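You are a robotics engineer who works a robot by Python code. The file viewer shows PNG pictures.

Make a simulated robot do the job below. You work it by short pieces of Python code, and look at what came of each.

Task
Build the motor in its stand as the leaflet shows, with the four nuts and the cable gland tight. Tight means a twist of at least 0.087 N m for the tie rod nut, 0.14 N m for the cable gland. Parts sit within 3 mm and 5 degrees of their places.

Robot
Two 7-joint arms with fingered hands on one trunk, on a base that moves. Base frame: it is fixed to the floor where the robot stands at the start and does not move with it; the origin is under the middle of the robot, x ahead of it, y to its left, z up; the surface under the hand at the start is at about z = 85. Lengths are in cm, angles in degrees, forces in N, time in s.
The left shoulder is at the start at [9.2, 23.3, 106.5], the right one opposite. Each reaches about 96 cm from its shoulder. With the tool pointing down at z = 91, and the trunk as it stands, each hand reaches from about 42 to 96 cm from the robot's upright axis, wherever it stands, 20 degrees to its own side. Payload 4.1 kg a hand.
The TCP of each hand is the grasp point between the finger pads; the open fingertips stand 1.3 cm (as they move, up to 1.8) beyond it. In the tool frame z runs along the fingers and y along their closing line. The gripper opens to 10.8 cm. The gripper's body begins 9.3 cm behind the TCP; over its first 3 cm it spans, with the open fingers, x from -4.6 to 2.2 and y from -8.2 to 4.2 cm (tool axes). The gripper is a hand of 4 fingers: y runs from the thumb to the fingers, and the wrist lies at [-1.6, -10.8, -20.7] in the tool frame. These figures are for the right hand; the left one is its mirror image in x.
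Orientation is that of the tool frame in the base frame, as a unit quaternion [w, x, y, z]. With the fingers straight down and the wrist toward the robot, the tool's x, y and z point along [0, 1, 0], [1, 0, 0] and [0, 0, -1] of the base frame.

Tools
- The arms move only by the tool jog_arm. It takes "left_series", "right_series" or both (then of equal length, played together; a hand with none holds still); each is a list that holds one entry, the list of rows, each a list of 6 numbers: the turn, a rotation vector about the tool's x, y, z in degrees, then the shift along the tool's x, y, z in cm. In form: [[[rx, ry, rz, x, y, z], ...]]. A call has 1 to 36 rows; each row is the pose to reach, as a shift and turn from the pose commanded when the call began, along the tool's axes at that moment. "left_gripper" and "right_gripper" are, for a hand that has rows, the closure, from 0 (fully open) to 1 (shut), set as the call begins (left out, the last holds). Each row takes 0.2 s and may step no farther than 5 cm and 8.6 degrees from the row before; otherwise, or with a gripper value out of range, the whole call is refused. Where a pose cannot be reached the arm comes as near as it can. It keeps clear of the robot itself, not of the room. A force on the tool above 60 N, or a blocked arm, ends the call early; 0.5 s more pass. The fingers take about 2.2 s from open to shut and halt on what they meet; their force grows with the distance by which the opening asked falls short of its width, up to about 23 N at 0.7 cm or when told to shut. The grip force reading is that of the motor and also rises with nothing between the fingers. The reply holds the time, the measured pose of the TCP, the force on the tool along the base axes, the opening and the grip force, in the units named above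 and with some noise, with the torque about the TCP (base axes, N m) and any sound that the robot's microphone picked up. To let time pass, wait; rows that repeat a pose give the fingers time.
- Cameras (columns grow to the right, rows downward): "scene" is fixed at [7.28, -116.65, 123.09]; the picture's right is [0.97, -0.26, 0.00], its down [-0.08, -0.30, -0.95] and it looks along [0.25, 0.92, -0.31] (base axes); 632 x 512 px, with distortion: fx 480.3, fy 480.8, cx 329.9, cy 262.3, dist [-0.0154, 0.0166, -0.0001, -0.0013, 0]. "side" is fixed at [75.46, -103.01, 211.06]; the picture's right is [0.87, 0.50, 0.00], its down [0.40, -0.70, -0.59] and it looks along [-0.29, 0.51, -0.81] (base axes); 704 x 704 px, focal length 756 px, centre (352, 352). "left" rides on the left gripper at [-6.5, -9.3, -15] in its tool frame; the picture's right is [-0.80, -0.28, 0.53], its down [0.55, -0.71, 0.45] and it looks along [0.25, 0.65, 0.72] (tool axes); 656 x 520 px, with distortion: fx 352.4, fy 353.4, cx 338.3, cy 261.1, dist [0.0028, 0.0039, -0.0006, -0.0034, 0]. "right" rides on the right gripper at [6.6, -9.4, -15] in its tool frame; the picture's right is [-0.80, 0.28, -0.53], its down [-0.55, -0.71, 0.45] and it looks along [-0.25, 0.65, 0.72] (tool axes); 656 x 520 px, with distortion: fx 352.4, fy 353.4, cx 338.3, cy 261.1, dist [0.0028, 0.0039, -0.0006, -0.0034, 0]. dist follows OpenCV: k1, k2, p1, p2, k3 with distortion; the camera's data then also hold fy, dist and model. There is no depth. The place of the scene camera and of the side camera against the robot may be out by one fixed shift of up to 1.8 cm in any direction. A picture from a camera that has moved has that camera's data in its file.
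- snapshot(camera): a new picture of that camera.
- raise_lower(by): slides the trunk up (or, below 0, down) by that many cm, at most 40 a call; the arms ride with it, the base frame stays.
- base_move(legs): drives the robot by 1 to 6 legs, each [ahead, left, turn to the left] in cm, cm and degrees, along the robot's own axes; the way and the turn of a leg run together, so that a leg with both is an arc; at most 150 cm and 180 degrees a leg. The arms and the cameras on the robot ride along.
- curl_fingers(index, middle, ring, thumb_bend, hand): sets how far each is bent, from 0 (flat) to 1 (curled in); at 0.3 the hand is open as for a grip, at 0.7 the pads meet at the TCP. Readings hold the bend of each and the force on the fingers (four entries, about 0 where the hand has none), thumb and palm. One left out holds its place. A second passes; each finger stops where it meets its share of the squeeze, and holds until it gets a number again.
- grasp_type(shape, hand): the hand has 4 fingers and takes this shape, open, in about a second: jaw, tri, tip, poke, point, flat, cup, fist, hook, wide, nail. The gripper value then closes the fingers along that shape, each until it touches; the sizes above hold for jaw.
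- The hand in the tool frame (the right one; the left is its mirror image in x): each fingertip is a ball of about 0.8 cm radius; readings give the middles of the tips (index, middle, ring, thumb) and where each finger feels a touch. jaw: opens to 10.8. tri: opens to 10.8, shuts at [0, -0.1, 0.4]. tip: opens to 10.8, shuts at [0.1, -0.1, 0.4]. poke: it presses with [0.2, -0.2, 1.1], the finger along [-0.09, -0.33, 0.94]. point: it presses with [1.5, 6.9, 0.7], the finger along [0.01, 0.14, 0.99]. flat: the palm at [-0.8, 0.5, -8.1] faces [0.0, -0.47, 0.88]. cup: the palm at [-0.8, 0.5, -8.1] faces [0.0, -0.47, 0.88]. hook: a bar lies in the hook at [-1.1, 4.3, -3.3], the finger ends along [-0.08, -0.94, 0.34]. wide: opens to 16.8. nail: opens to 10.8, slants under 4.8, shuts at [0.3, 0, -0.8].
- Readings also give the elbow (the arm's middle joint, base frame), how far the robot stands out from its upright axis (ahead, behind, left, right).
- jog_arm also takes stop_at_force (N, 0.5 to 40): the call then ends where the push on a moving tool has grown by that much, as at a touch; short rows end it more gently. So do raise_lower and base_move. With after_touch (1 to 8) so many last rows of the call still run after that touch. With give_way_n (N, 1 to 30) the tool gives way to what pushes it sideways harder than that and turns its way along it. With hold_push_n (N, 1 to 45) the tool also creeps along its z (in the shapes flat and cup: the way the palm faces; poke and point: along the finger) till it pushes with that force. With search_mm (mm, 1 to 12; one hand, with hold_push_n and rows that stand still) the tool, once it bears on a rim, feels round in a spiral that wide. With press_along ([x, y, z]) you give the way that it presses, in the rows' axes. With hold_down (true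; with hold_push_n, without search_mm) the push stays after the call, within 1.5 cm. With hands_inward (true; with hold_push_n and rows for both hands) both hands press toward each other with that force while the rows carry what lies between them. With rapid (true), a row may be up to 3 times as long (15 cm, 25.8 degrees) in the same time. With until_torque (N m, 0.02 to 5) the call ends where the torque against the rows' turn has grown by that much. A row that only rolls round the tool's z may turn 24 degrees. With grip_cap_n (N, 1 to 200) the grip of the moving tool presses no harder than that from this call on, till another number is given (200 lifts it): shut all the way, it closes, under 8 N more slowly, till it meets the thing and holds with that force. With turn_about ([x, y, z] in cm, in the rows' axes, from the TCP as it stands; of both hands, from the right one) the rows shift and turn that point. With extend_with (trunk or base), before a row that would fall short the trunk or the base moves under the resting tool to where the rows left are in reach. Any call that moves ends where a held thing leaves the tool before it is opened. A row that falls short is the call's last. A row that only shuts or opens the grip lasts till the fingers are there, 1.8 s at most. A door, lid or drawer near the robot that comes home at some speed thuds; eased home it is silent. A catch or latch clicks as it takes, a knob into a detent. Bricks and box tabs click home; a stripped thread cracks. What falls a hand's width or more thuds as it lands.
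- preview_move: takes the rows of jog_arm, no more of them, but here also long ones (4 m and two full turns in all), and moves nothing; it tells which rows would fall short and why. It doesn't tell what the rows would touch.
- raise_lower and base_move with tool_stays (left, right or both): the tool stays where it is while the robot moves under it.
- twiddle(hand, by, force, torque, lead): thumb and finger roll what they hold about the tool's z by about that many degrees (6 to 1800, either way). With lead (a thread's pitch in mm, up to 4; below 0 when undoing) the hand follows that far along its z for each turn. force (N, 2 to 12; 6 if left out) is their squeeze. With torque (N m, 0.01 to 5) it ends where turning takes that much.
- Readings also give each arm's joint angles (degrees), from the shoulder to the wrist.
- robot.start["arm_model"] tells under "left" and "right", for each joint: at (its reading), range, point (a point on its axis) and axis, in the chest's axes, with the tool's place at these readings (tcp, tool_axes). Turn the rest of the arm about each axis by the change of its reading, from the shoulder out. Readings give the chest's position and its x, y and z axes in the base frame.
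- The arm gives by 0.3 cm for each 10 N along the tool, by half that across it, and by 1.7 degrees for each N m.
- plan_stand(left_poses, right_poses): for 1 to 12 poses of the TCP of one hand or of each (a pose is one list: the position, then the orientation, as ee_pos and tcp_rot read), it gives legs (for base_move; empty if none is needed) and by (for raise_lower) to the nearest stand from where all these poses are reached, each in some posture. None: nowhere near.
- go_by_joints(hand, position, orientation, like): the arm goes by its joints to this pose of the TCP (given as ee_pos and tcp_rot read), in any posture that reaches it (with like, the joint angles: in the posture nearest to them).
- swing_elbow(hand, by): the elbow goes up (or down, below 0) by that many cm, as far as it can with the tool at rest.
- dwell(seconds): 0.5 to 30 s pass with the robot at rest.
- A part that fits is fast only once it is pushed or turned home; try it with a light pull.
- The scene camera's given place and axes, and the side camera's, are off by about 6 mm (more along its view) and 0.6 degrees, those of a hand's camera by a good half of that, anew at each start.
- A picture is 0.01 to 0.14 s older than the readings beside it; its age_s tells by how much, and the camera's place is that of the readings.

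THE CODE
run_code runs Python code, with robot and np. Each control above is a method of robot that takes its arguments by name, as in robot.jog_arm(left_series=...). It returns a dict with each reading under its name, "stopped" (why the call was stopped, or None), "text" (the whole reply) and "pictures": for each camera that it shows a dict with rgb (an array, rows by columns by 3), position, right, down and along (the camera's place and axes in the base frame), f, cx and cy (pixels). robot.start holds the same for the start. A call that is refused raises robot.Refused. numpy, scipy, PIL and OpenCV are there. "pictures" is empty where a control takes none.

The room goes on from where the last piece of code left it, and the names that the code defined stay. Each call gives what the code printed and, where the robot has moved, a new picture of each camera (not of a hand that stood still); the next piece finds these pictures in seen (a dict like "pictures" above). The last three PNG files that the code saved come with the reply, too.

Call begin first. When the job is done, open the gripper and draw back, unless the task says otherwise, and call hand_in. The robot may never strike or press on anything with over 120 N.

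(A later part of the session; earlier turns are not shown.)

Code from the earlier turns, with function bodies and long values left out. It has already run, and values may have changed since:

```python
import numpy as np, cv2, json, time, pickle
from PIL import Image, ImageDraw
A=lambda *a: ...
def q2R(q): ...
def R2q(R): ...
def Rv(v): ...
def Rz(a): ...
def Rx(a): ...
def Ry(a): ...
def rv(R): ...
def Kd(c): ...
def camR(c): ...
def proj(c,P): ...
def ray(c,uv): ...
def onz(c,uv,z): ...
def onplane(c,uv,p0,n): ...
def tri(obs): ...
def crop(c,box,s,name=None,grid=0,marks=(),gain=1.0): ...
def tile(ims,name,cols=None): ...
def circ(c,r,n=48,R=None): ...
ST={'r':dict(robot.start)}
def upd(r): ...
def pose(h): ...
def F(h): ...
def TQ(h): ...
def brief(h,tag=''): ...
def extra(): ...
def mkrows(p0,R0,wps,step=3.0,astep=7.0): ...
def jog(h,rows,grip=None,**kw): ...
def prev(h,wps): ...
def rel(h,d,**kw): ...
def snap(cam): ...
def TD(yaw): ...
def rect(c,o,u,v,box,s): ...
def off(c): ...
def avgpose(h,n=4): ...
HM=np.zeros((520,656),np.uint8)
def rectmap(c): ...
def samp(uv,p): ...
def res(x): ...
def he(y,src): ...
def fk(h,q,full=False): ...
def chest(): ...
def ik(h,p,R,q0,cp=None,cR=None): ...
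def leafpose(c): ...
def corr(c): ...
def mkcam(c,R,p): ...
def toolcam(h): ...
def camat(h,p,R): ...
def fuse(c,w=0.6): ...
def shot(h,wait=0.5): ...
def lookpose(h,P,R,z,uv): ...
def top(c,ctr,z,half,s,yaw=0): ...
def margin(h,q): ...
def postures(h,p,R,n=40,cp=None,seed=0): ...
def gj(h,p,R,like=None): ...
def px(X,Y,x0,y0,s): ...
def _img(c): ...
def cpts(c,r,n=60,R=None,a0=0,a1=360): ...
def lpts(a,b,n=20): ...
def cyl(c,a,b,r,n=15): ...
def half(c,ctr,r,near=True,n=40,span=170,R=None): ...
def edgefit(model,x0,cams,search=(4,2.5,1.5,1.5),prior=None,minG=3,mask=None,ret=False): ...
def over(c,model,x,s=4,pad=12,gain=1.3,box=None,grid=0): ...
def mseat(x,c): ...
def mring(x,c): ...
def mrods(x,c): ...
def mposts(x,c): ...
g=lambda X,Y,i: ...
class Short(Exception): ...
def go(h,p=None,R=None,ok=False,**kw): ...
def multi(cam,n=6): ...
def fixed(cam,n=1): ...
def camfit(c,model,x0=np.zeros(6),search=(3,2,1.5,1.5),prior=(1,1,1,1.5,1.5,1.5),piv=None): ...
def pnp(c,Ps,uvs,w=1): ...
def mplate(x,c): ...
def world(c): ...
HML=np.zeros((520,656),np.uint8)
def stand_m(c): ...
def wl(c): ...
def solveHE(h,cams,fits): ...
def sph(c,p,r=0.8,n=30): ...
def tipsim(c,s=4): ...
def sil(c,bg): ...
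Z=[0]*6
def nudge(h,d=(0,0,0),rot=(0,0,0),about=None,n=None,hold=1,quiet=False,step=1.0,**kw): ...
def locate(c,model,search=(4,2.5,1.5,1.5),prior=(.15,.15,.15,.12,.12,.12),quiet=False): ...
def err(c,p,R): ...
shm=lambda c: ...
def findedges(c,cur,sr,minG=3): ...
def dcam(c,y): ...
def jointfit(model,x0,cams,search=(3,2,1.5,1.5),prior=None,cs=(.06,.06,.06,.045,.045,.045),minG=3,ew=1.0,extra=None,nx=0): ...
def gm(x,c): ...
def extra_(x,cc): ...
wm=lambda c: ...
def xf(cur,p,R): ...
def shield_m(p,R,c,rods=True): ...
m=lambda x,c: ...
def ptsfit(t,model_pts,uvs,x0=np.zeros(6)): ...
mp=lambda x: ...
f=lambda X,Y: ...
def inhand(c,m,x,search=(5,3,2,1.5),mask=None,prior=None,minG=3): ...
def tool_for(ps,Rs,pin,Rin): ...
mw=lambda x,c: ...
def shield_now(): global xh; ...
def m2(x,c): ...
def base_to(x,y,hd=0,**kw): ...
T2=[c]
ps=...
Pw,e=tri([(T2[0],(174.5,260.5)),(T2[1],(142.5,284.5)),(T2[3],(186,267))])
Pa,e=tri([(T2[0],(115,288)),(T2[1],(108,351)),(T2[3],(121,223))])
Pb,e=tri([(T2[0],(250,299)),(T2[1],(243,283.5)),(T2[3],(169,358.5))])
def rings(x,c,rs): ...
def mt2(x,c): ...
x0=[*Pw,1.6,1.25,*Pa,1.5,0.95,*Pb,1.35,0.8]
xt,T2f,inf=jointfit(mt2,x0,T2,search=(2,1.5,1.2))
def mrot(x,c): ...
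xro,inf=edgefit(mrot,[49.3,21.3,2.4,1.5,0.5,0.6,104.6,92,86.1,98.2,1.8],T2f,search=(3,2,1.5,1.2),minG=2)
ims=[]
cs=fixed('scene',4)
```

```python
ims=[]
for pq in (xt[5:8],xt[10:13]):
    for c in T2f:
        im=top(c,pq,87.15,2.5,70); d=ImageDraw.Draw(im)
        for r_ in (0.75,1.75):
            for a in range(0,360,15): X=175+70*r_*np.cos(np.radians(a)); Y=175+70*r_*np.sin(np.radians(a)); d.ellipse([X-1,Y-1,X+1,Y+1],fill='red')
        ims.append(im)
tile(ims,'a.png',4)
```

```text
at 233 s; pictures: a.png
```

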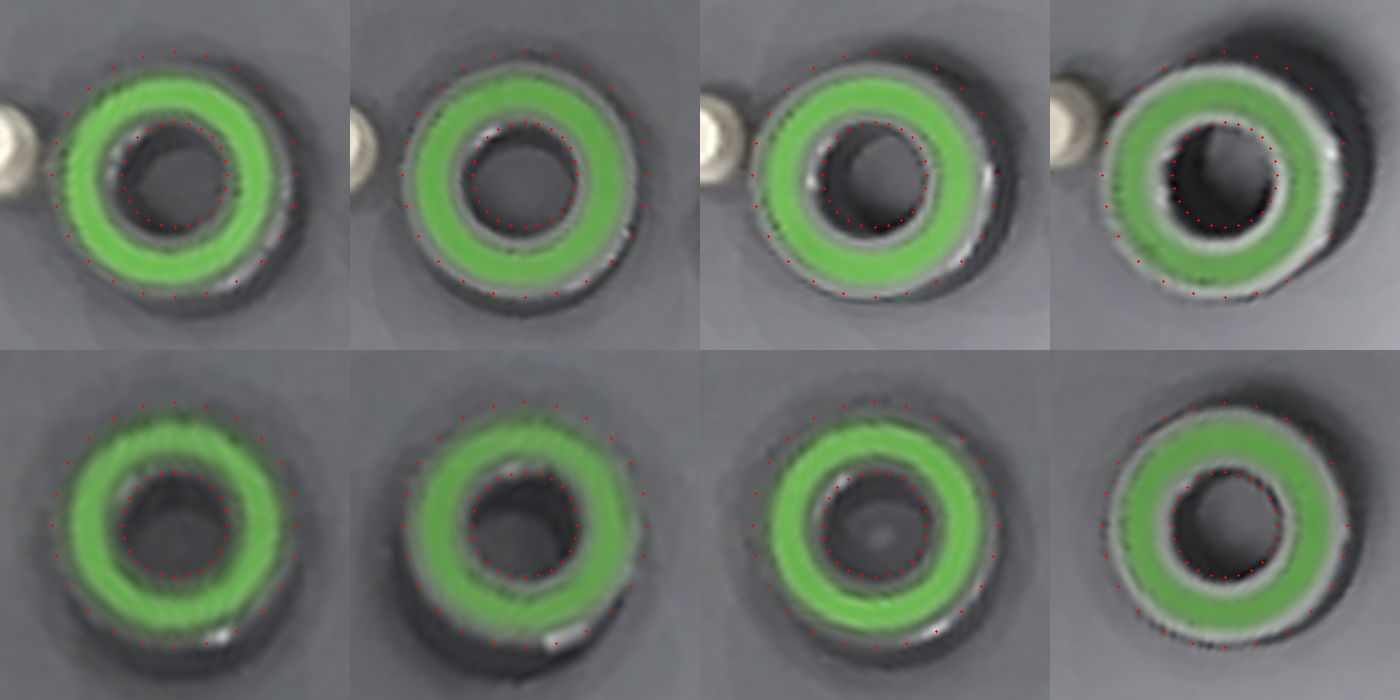

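```python
PW=A(42.54,24.83,86.05); PA=A(34.93,24.96,87.15); PB=A(46.28,15.07,87.15); PR=A(49.05,21.23)
go('right',A(36,4,116),TD(40))
base_to(-20,14)
r=upd(robot.grasp_type(shape='nail',hand='left')); print(r['left_gripper_width'],r['left_fingertips'])
for g_ in (0.4,0.55,0.6,0.7,0.85,1.0,0.58):
    r=jog('left',[Z]*3,grip=g_); t_=A(r['left_fingertips']); print(g_,r['left_gripper_width'],t_[0],t_[3],r['left_grip_force'])
brief('left'); print(r['left_joint angles'],r['left_elbow'])
print(prev('left',[(A(36,30,112),TD(55)),(PW+A(0,0,22),TD(55)),(PW+A(0,0,1),TD(55))]))
```

```text
[r] t=235 p=[ 36.12   3.87 116.06] yaw=40.1 tilt=0.3 F=[0.8 0.7 0.5] T=[ 0.02  0.   -0.05] w=10.21 g=0.2 ff=[0.0, 0.1, 0.1, 0.0, 0.0, 0.0]  right joints allow a turn about the tool's z of: [210.0, -60.0]
base [-20.25, 14.02, 0.1] None 
10.33 [[0.01, 5.58, 0.45], [0.87, -0.36, -5.16], [2.64, -0.78, -5.95], [0.69, -6.08, 0.23]]
0.4 6.52 [0.02 4.07 0.15] [ 0.45 -4.02 -0.15] 0.0
0.55 4.85 [-0.02  3.15 -0.85] [ 0.23 -3.19 -0.85] 0.0
0.6 4.38 [-0.05  2.91 -0.79] [ 0.14 -2.98 -0.84] 0.1
0.7 3.2 [-0.15  2.34 -0.82] [ 0.04 -2.47 -0.84] 0.1
0.85 1.46 [-0.24  1.55 -0.69] [-0.09 -1.55 -0.77] 0.0
1.0 0.01 [-0.37  0.55 -0.75] [-0.33 -0.44 -0.92] 22.8
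0.58 4.57 [-0.02  3.   -0.66] [ 0.22 -3.09 -0.89] 0.0
[l] t=249 p=[ 32.33  46.31 121.96] yaw=-29.8 tilt=0.4 F=[-1.  -0.1 -0.7] T=[ 0.   -0.03 -0.02] w=4.57 g=0.0 ff=[0.0, 0.0, 0.0, 0.1, 0.0, 0.0]  left joints allow a turn about the tool's z of: [180.0, -170.0]
[120.6, 99.9, -91.3, 125.4, 109.3, -63.2, 21.8] [-4.79, 71.91, 134.95]
every row is in reach
left fingertips at the last pose, as now bent (base frame): [[44.3, 27.4, 87.7], [41.6, 25.2, 92.1], [39.9, 25.8, 92.9], [40.7, 22.5, 87.9]]
at 249 s; pictures: scene, right, left, side
```

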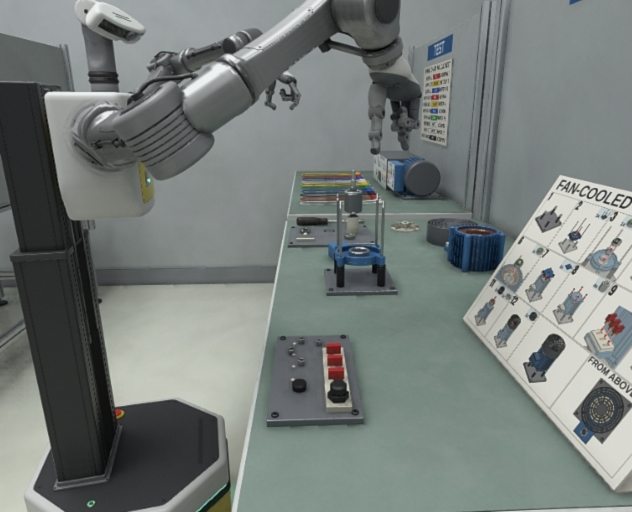

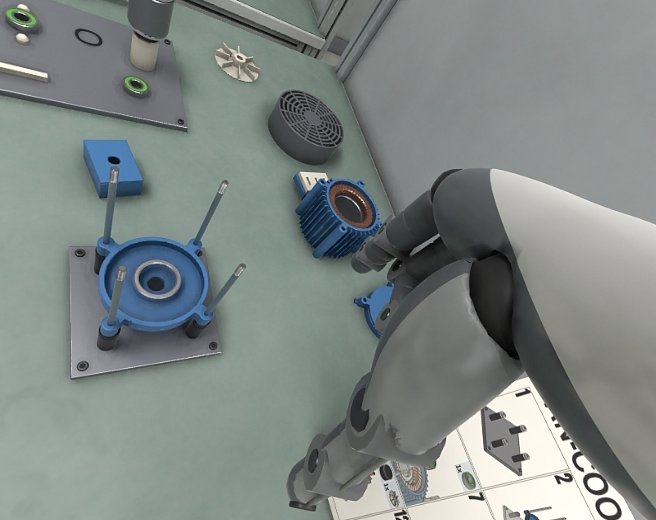

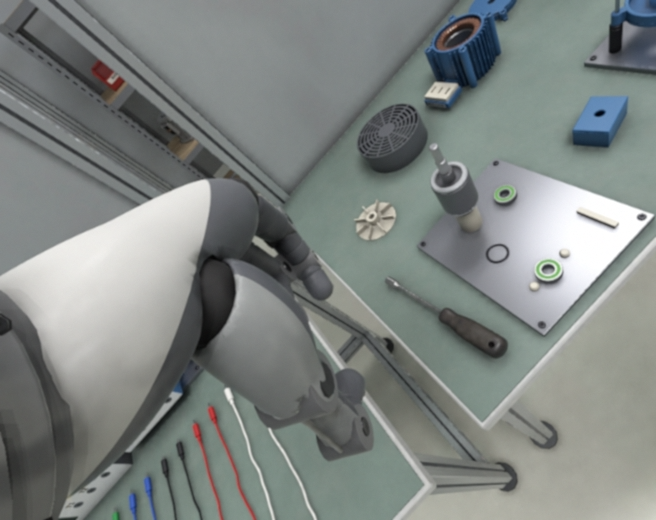

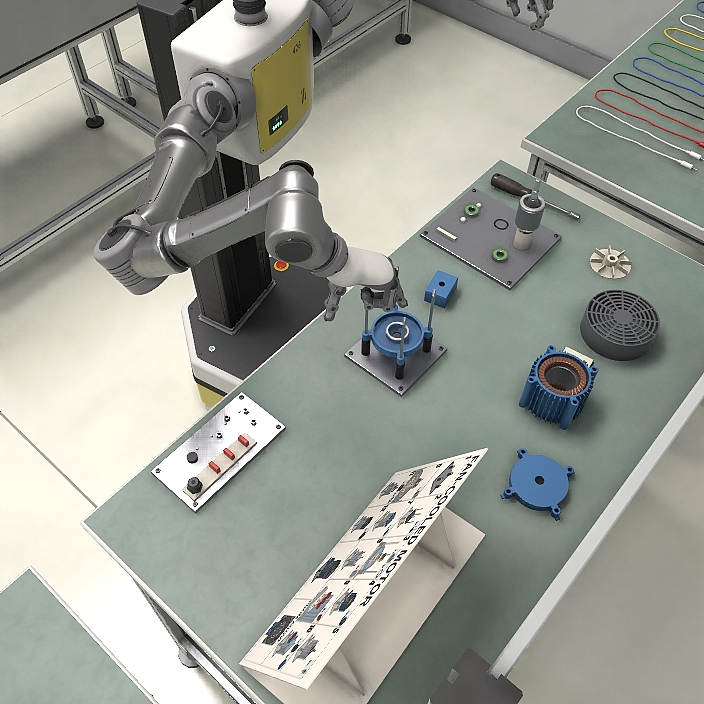

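```python
Rr=TD(65)@Rx(-35); pr=A(43,-24,115)
go('right',pr,Rr); print(ST['r']['right_joint angles'],ST['r']['right_elbow'])
pl=A(33,-10,113)
cc=camat('right',pr,Rr); print(cc['position'],proj(cc,pl))
go('left',pl,TD(-10),via=[(A(36,15,118),TD(-20))]); print(ST['r']['left_joint angles'],ST['r']['left_elbow'])
N1=[]
for y in (-10,-55,-100):
    go('left',pl,TD(y)); c=shot('right'); c['op'],c['oR']=pose('left'); c['otips']=A(ST['r']['left_fingertips']); N1.append(c)
def othertips(c,w=60,s=5):
    u=proj(c,c['op']); mk=[proj(c,sph(c,c['op']+c['oR']@t_)[0]) for t_ in c['otips'][[0,3]]]+[(proj(c,c['op']),'yellow')]
    return crop(c,(u[0]-w,u[1]-w*1.2,u[0]+w,u[1]+w*.8),s,marks=mk,gain=1.4)
tile([othertips(c,65,4) for c in N1],'a.png')
tile(tipsim(shot('left'),5),'b.png')
```

```text
[r] t=250 p=[ 43.02 -24.18 115.06] yaw=64.9 tilt=35.0 F=[ 0.2  0.3 -0.3] T=[0.01 0.   0.02] w=10.21 g=0.0 ff=[0.1, 0.0, 0.0, 0.0, 0.1, 0.1]  right joints allow a turn about the tool's z of: [200.0, -130.0]
[36.8, 66.0, 6.6, 92.2, 120.7, -76.8, -37.6] [5.69, -42.89, 108.62]
[ 30.41 -35.42 121.92] [120.77 177.53]
[l] t=255 p=[ 32.95 -10.01 112.92] yaw=-9.7 tilt=0.1 F=[ 0.3 -0.9 -0.3] T=[0.02 0.   0.01] w=4.57 g=0.0 ff=[0.0, 0.0, 0.0, 0.0, 0.0, 0.1]  left joints allow a turn about the tool's z of: [150.0, -20.0]
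[128.2, 17.2, -91.5, 99.6, 85.1, -69.5, 103.3] [18.37, 27.02, 141.97]
[l] t=256 p=[ 33.09  -9.93 112.94] yaw=-10.2 tilt=0.0 F=[ 0.3  0.6 -0.2] T=[ 0.02 -0.01 -0.02] w=4.57 g=0.1 ff=[0.0, 0.0, 0.0, 0.0, 0.0, 0.0]  left joints allow a turn about the tool's z of: [150.0, -30.0]
[l] t=259 p=[ 33.09 -10.04 113.15] yaw=-55.3 tilt=0.3 F=[ 0.4  0.  -0.5] T=[-0.02 -0.02  0.  ] w=4.57 g=0.1 ff=[0.0, 0.0, 0.1, 0.1, 0.0, 0.1]  left joints allow a turn about the tool's z of: [100.0, -70.0]
[l] t=261 p=[ 32.82 -10.01 112.88] yaw=-99.9 tilt=0.1 F=[-0.5  0.9 -0.2] T=[-0.01  0.    0.01] w=4.57 g=0.1 ff=[0.0, 0.1, 0.0, 0.0, 0.0, 0.0]  left joints allow a turn about the tool's z of: [60.0, -110.0]
at 262 s; pictures: scene, right, left, side, a.png, b.png
```

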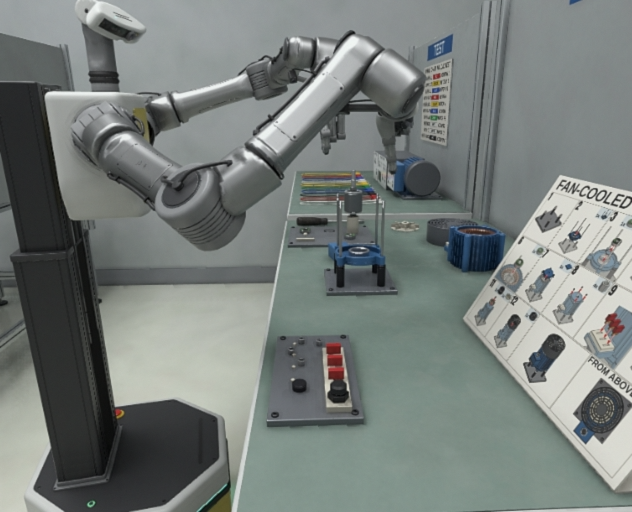

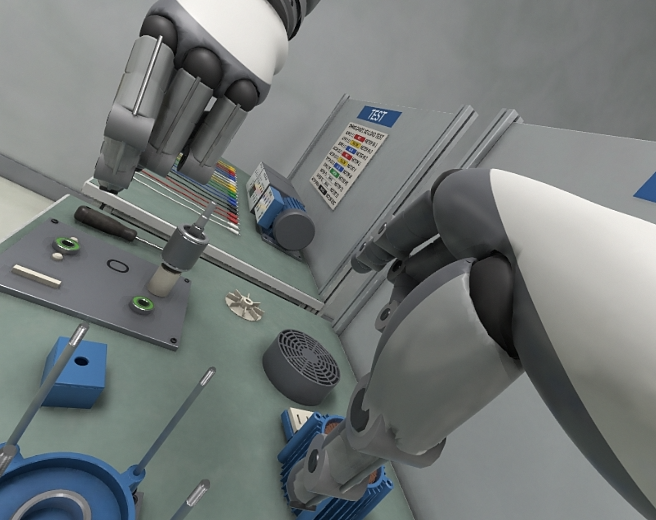

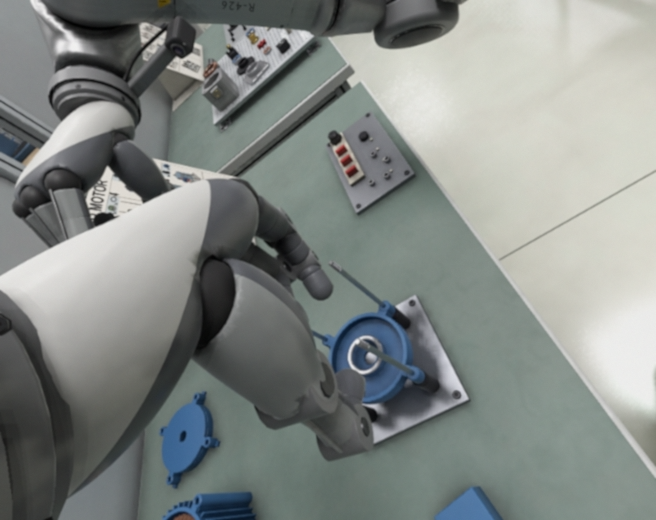

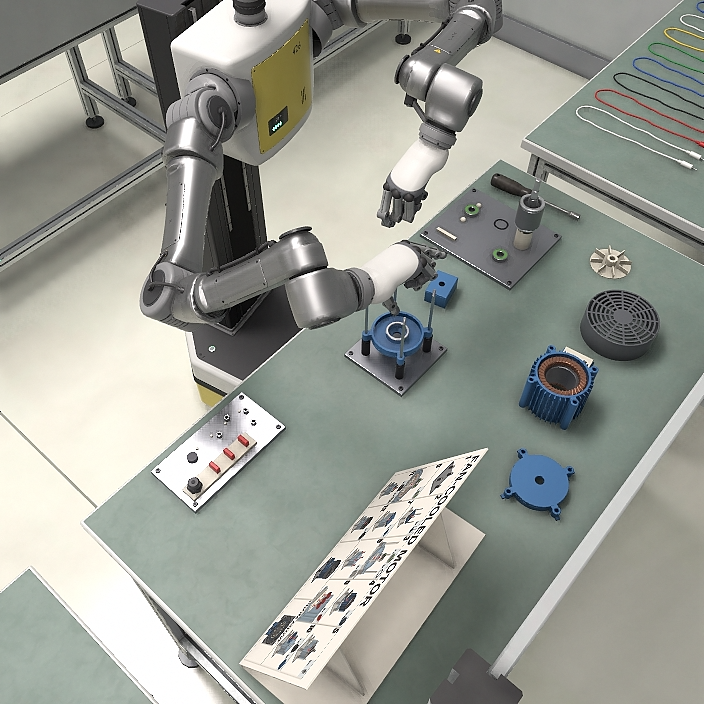

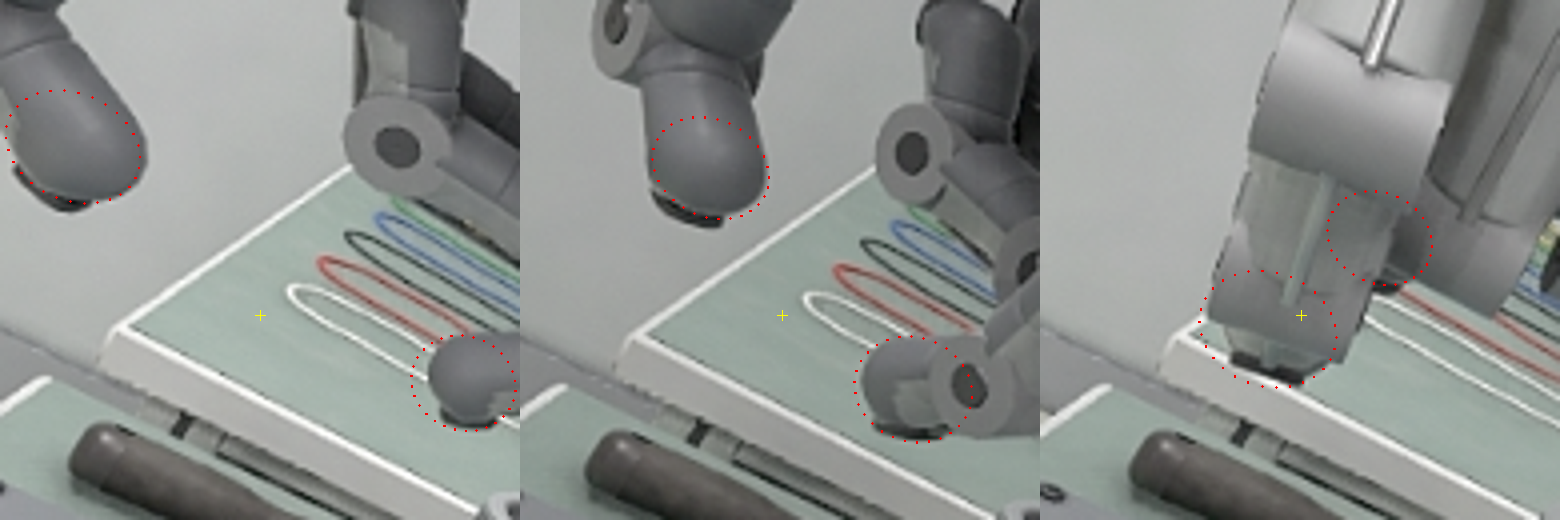

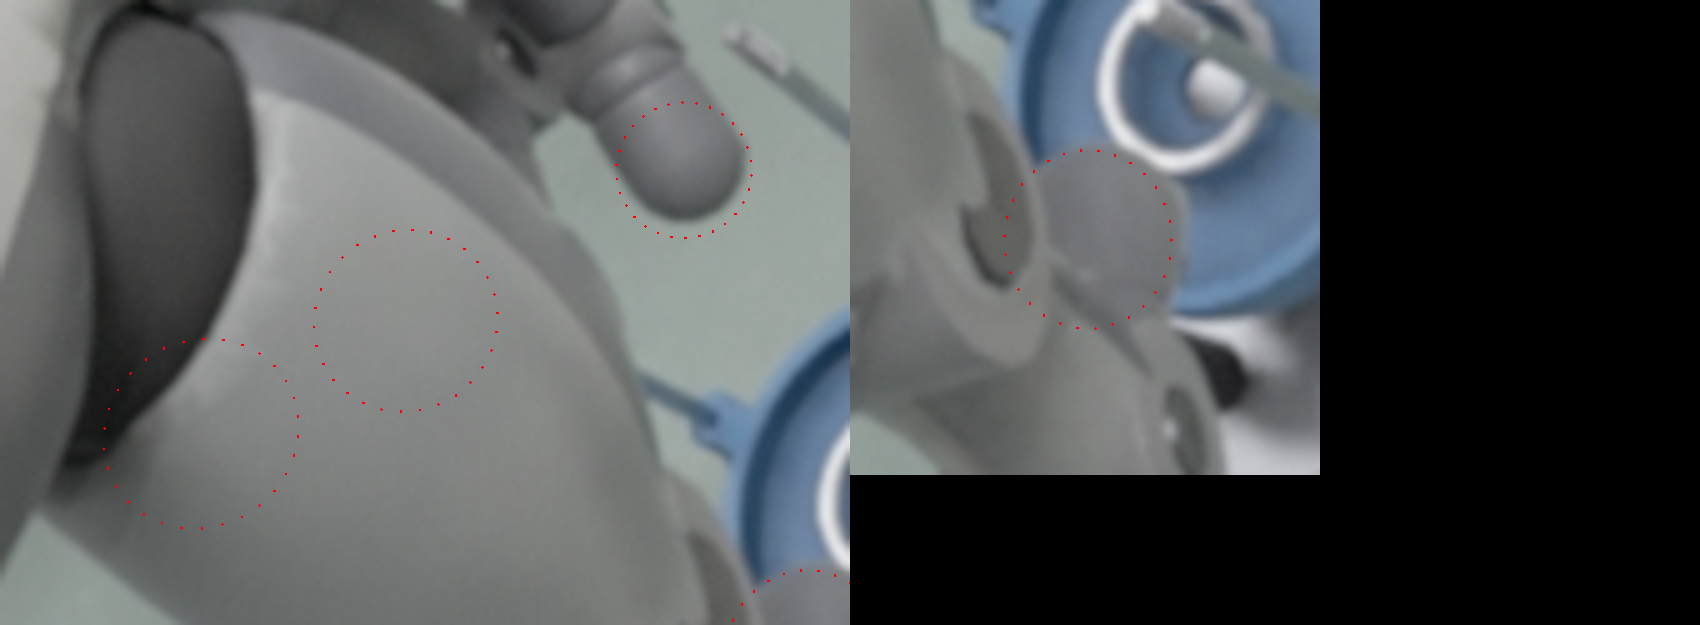

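```python
go('right',A(38,-42,116),TD(50))
Rw=TD(52); pw=PW+0.1*Rw[:,0]
print(prev('left',[(A(36,14,114),TD(-20)),(pw+A(-3,2,24),Rw),(pw+A(-3,2,10),Rw),(pw+A(0,0,3),Rw),(pw,Rw)]))
go('left',pw+A(-3,2,24),Rw,via=[(A(36,14,114),TD(-20))],grip=0.62); print(ST['r']['left_joint angles'],ST['r']['left_elbow'])
go('left',pw+A(-2,1.3,10),Rw,stop_at_force=3); print(ST['r']['left_joint angles'],ST['r']['left_elbow'])
xt[5:8]=PA; xt[8:10]=1.5,1.0; xt[13:15]=1.5,1.0
def t2m(c): return rings(xt[0:3],c,xt[3:5])+rings(PA,c,(1.5,))+rings(PB,c,(1.5,))+[a for i,a in enumerate(mrot(xro,c)) if i in (0,1,2,3,9,10)]
c=shot('left'); c['mask']=HML
over(c,lambda x,c:t2m(c),0,2.2,box=(290,60,656,520)).save('a.png')
```

```text
[r] t=264 p=[ 38.06 -42.01 116.01] yaw=50.1 tilt=0.1 F=[-0.4  0.2  0.3] T=[ 0.   -0.05  0.01] w=10.21 g=0.1 ff=[0.1, 0.0, 0.0, 0.0, 0.0, 0.0]  right joints allow a turn about the tool's z of: [220.0, -30.0]
every row is in reach
left fingertips at the last pose, as now bent (base frame): [[44.2, 27.2, 86.8], [41.3, 25.1, 91.2], [39.7, 25.8, 92.0], [40.3, 22.5, 87.0]]
[l] t=270 p=[ 39.28  26.85 110.02] yaw=51.8 tilt=0.2 F=[ 0.5  0.1 -0.5] T=[ 0.   -0.02  0.01] w=4.06 g=0.0 ff=[0.0, 0.0, 0.0, 0.1, 0.1, 0.1]  left joints allow a turn about the tool's z of: [290.0, -80.0]
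[120.2, 50.6, -101.8, 120.7, 90.8, -92.5, 139.5] [17.7, 50.02, 141.05]
[l] t=276 p=[40.55 26.17 96.12] yaw=52.6 tilt=0.3 F=[-0.2  0.   0.7] T=[-0.02  0.03 -0.02] w=4.06 g=0.0 ff=[0.1, 0.1, 0.1, 0.0, 0.1, 0.0]  left joints allow a turn about the tool's z of: [110.0, -80.0]
[108.3, 43.1, -109.2, 120.2, 77.4, -86.5, 149.8] [23.14, 47.46, 133.62]
at 276 s; pictures: scene, right, left, side, a.png
```

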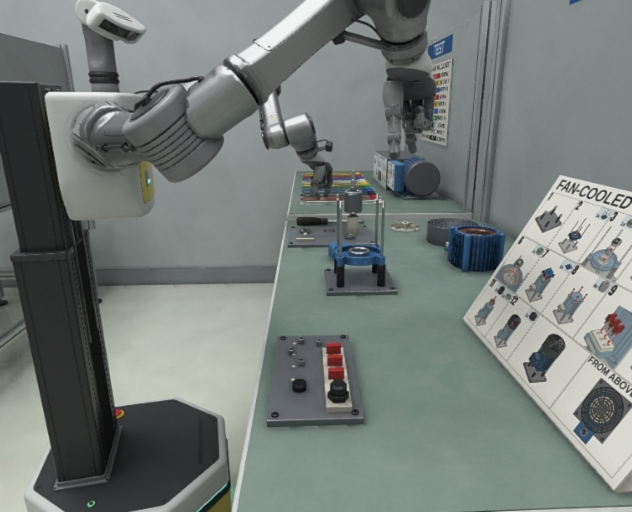

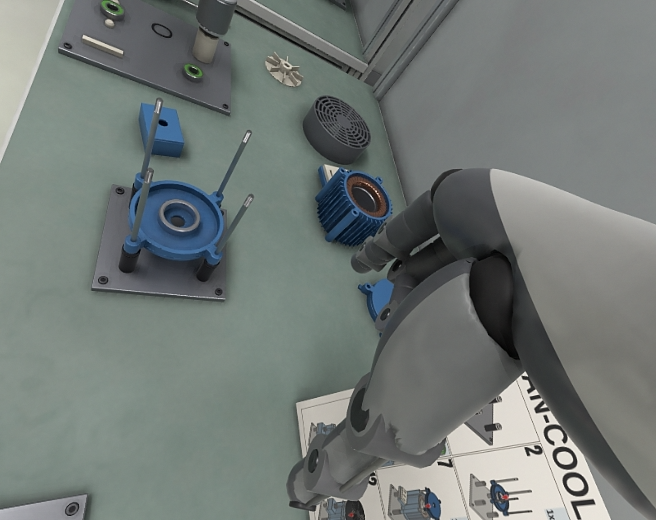

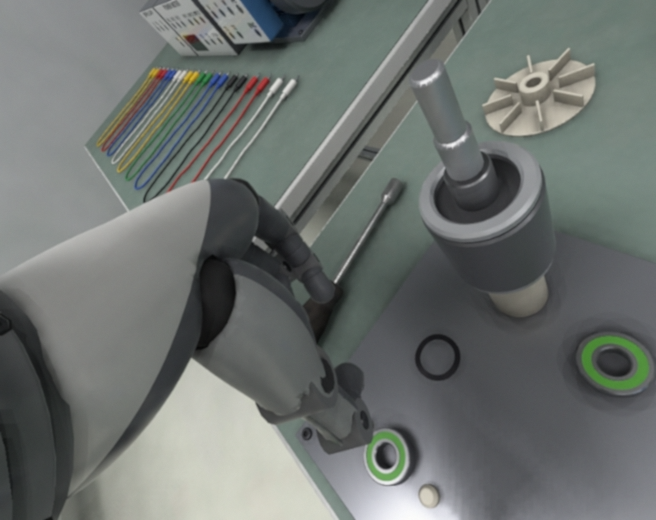

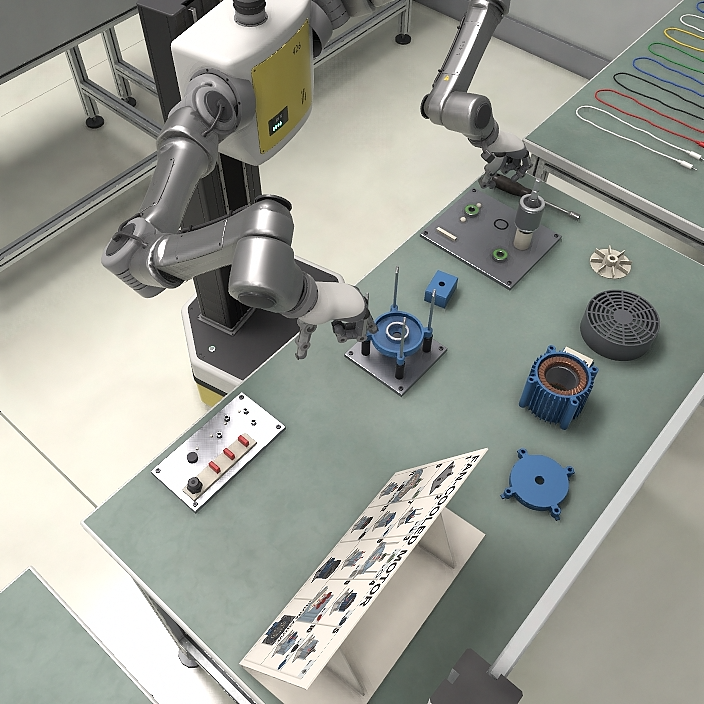

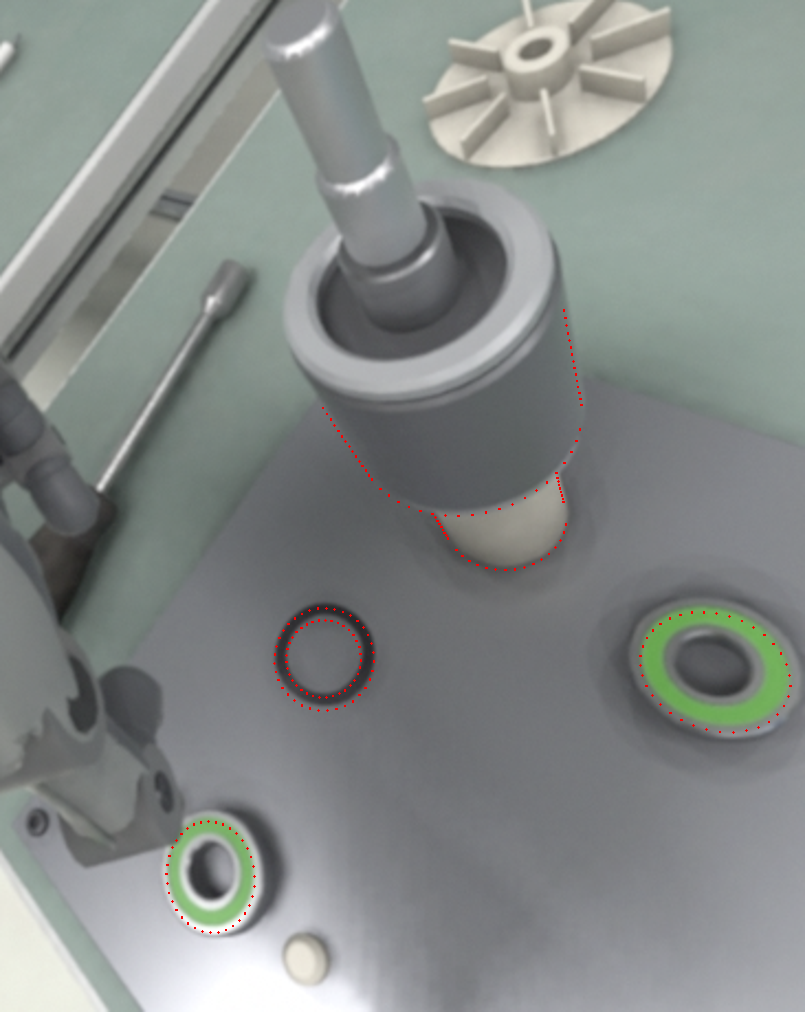

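```python
c=locate(c,t2m,prior=(.25,.25,.25,.2,.2,.2)); e,er=err(c,pw+A(0,0,4),Rw); print(e,er)
r=nudge('left',e,er,stop_at_force=3)
c=locate(shot('left'),t2m,prior=(.25,.25,.25,.2,.2,.2)); e,er=err(c,pw+A(0,0,1),Rw); print(e,er)
r=nudge('left',e,er,stop_at_force=3)
c=locate(shot('left'),t2m,prior=(.25,.25,.25,.2,.2,.2)); e,er=err(c,pw+A(0,0,1),Rw); print(e,er)
tile([over(c,lambda x,c:t2m(c),0,3,box=(270,230,470,480)),crop(fixed('scene',3),(305,150,385,250),7.5)],'a.png')
```

```text
locate [ 0.17 -0.08 -0.13  0.09 -0.05  0.02] used 204/226 med 0.27px in 0.81
[ 1.98 -1.27 -6.13] [ 0.13 -0.21 -0.47]
[l] t=279 p=[42.42 24.88 90.06] yaw=51.9 tilt=0.2 F=[-0.5 -1.6 -0.4] T=[ 0.02 -0.02  0.  ] w=4.06 g=0.1 ff=[0.0, 0.0, 0.1, 0.0, 0.0, 0.0]  left joints allow a turn about the tool's z of: [360.0, -40.0]
  locate [ 0.05  0.01 -0.12 -0.02 -0.02  0.07] used 204/226 med 0.27px in 0.81
[ 0.08 -0.04 -3.05] [-0.03  0.04 -0.05]
[l] t=281 p=[42.47 24.89 87.02] yaw=51.9 tilt=0.2 F=[ 0.2  1.3 -0.3] T=[-0.01  0.01 -0.03] w=4.06 g=0.0 ff=[0.1, 0.1, 0.0, 0.0, 0.0, 0.1]  left joints allow a turn about the tool's z of: [360.0, -80.0]
  locate [ 0.02 -0.23 -0.31 -0.16  0.01  0.14] used 198/226 med 0.28px in 0.75
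[-0.04  0.    0.08] [-0.09 -0.2  -0.2 ]
at 282 s; pictures: scene, left, side, a.png
```

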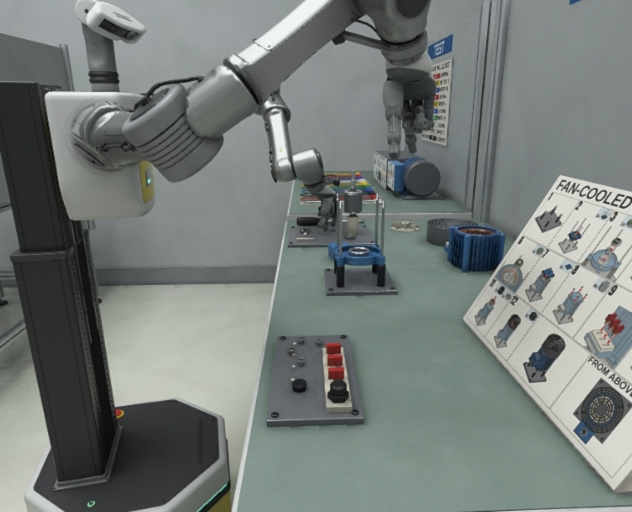

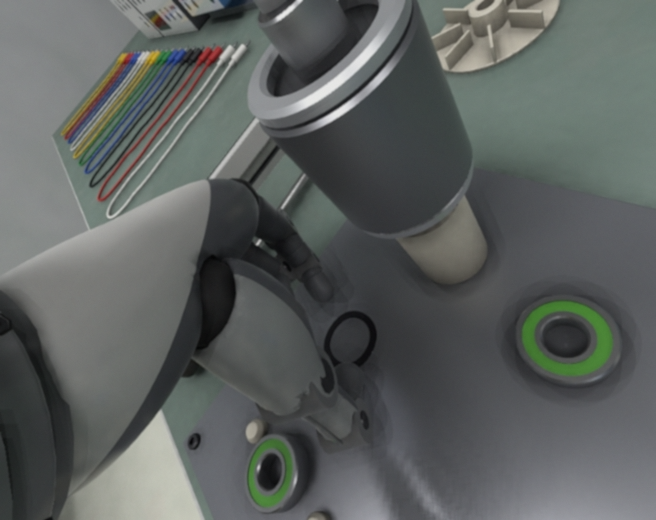

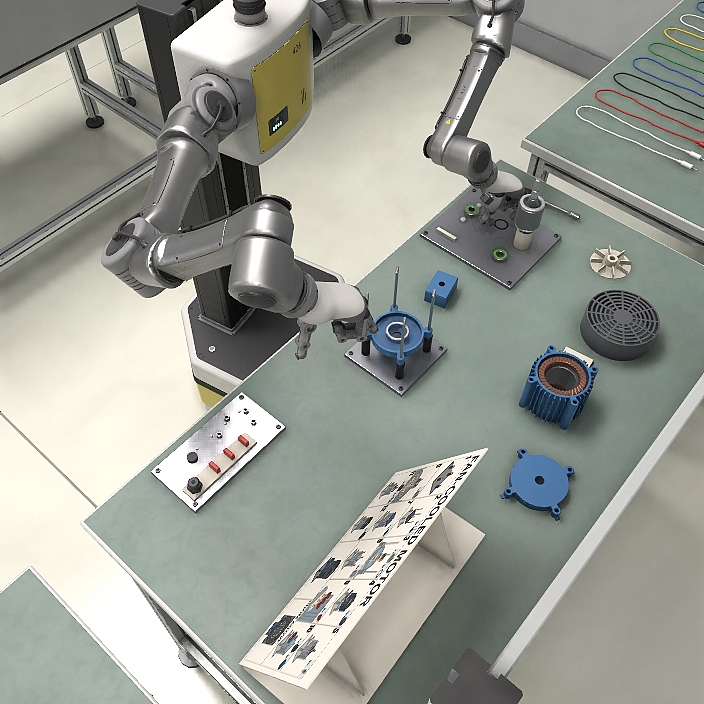

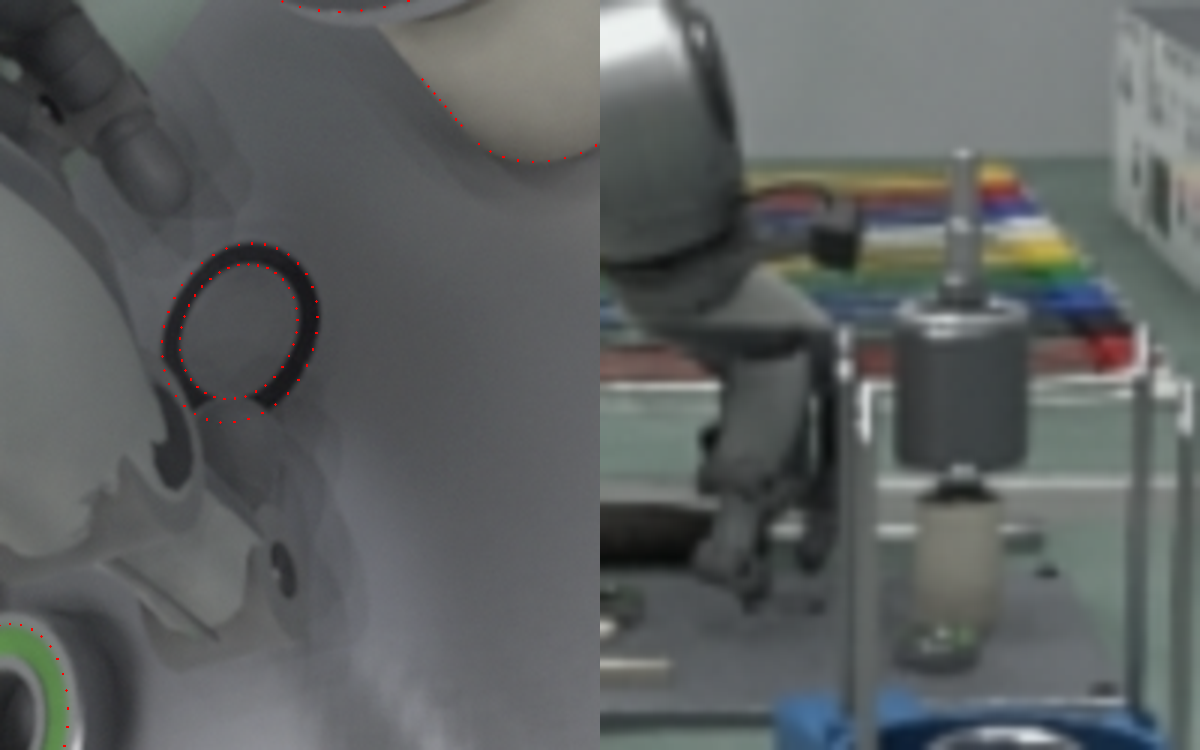

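```python
nudge('left',(0,0,-0.55))
r=jog('left',[Z]*8,hold_push_n=3); brief('left'); print(r['left_fingertips'])
c1=shot('left',0)
r=jog('left',[Z]*10,grip=1.0,grip_cap_n=5,hold_push_n=3); brief('left'); print(r['left_fingertips'])
c2=shot('left',0)
tile([crop(c,(270,240,430,440),4,gain=1.6) for c in (c1,c2)],'a.png')
```

```text
[l] t=282 p=[42.68 24.93 86.48] yaw=51.9 tilt=0.1 F=[-0.1 -0.2  0.1] T=[-0.01 -0.01  0.  ] w=4.06 g=0.0 ff=[0.0, 0.0, 0.1, 0.1, 0.1, 0.0]  left joints allow a turn about the tool's z of: [360.0, -80.0]
[l] t=284 p=[42.54 24.85 86.07] yaw=51.9 tilt=0.2 F=[-0.5 -0.1  4. ] T=[ 0.08 -0.08  0.03] w=4.09 g=0.0 ff=[3.5, 0.0, 0.1, 0.0, 0.3, 0.0]  left joints allow a turn about the tool's z of: [360.0, -80.0]
[[-0.1, 2.78, -0.81], [1.03, -0.45, -5.0], [2.7, -0.74, -6.01], [0.02, -2.88, -0.88]]
[l] t=286 p=[42.52 24.8  86.11] yaw=51.9 tilt=0.1 F=[-0.3  0.4  3. ] T=[ 0.04 -0.04  0.03] w=2.65 g=4.5 ff=[7.0, 0.1, 0.0, 0.1, 4.2, 0.1]  left joints allow a turn about the tool's z of: [360.0, -80.0]
[[-0.17, 2.1, -0.86], [1.04, -0.33, -6.25], [2.68, -0.64, -6.86], [0.08, -2.08, -0.82]]
at 286 s; pictures: scene, left, side, a.png
```

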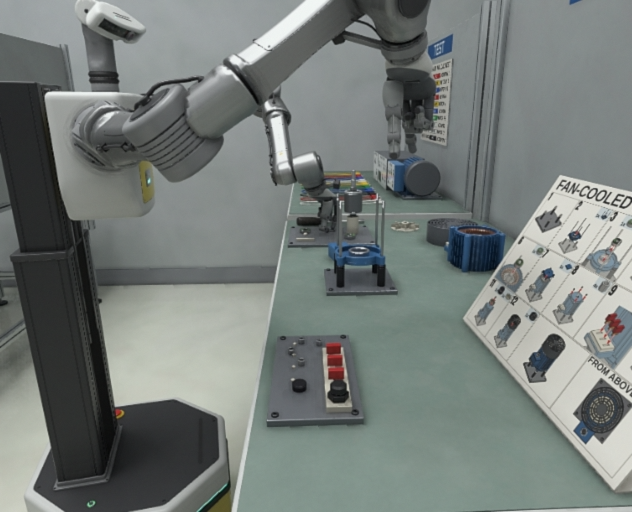

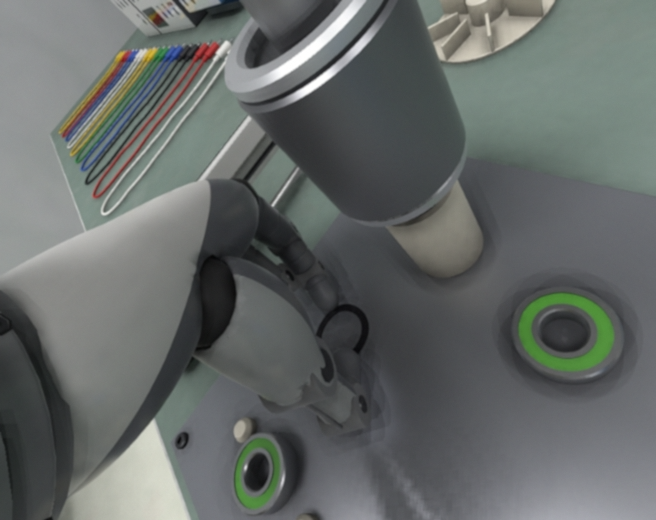

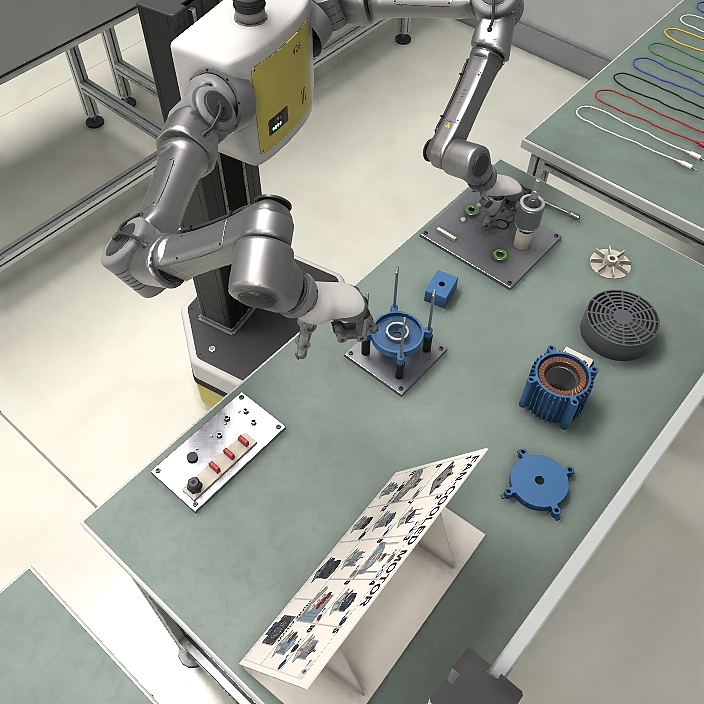

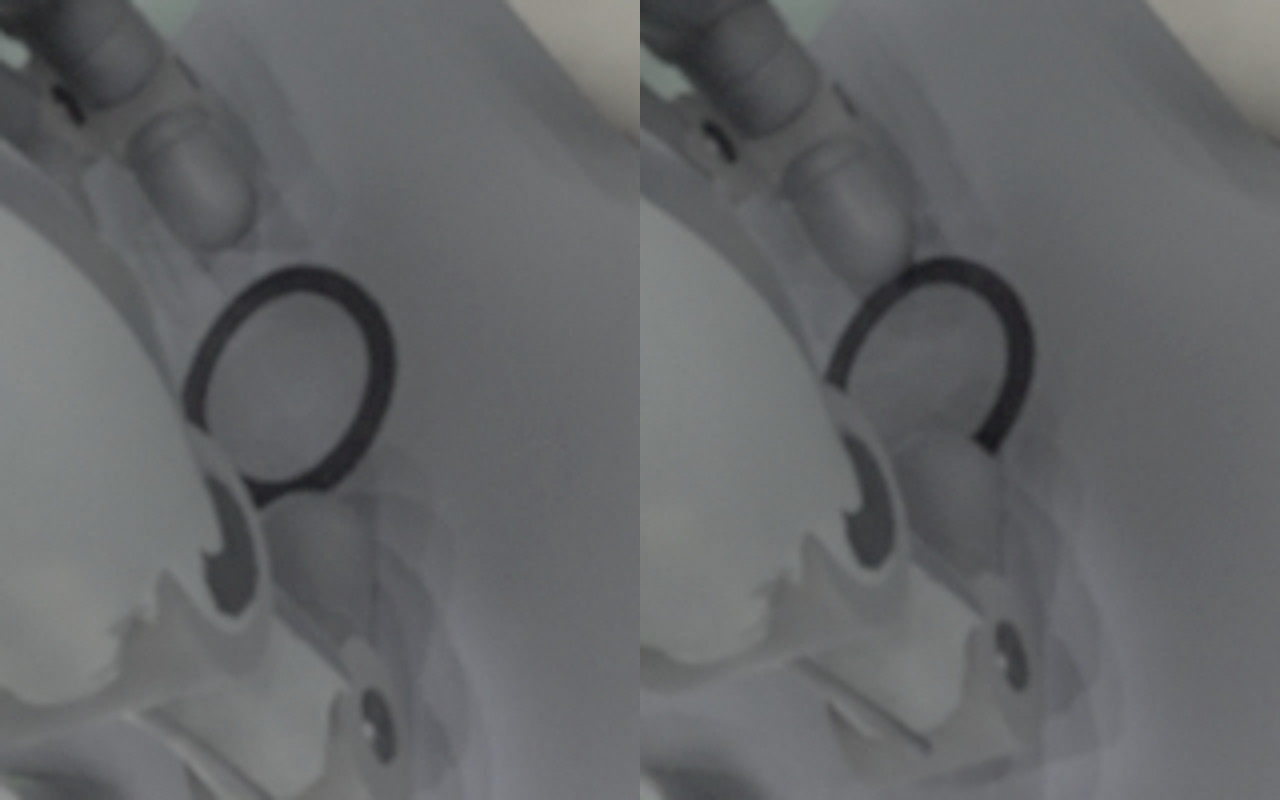

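```python
r=nudge('left',(0,0,2.4),step=0.8); print(r['left_fingertips'])
c3=shot('left',0.5); brief('left')
tile([crop(c,(270,240,430,440),4,gain=1.6) for c in (c2,c3)],'a.png')
```

```text
[l] t=287 p=[42.56 24.89 88.34] yaw=51.9 tilt=0.1 F=[0.3 0.9 0.3] T=[-0.04  0.01  0.  ] w=2.51 g=2.9 ff=[2.5, 0.0, 0.1, 0.1, 2.6, 0.0]  left joints allow a turn about the tool's z of: [360.0, -40.0]
[[-0.08, 2.09, -0.67], [1.07, -0.4, -5.93], [2.62, -0.56, -6.63], [0.08, -2.08, -0.82]]
[l] t=288 p=[42.56 24.91 88.33] yaw=51.9 tilt=0.1 F=[-0.3  0.5  0.3] T=[ 0.    0.01 -0.01] w=2.51 g=2.8 ff=[2.6, 0.1, 0.1, 0.0, 2.6, 0.1]  taken
at 288 s; pictures: scene, left, side, a.png
```

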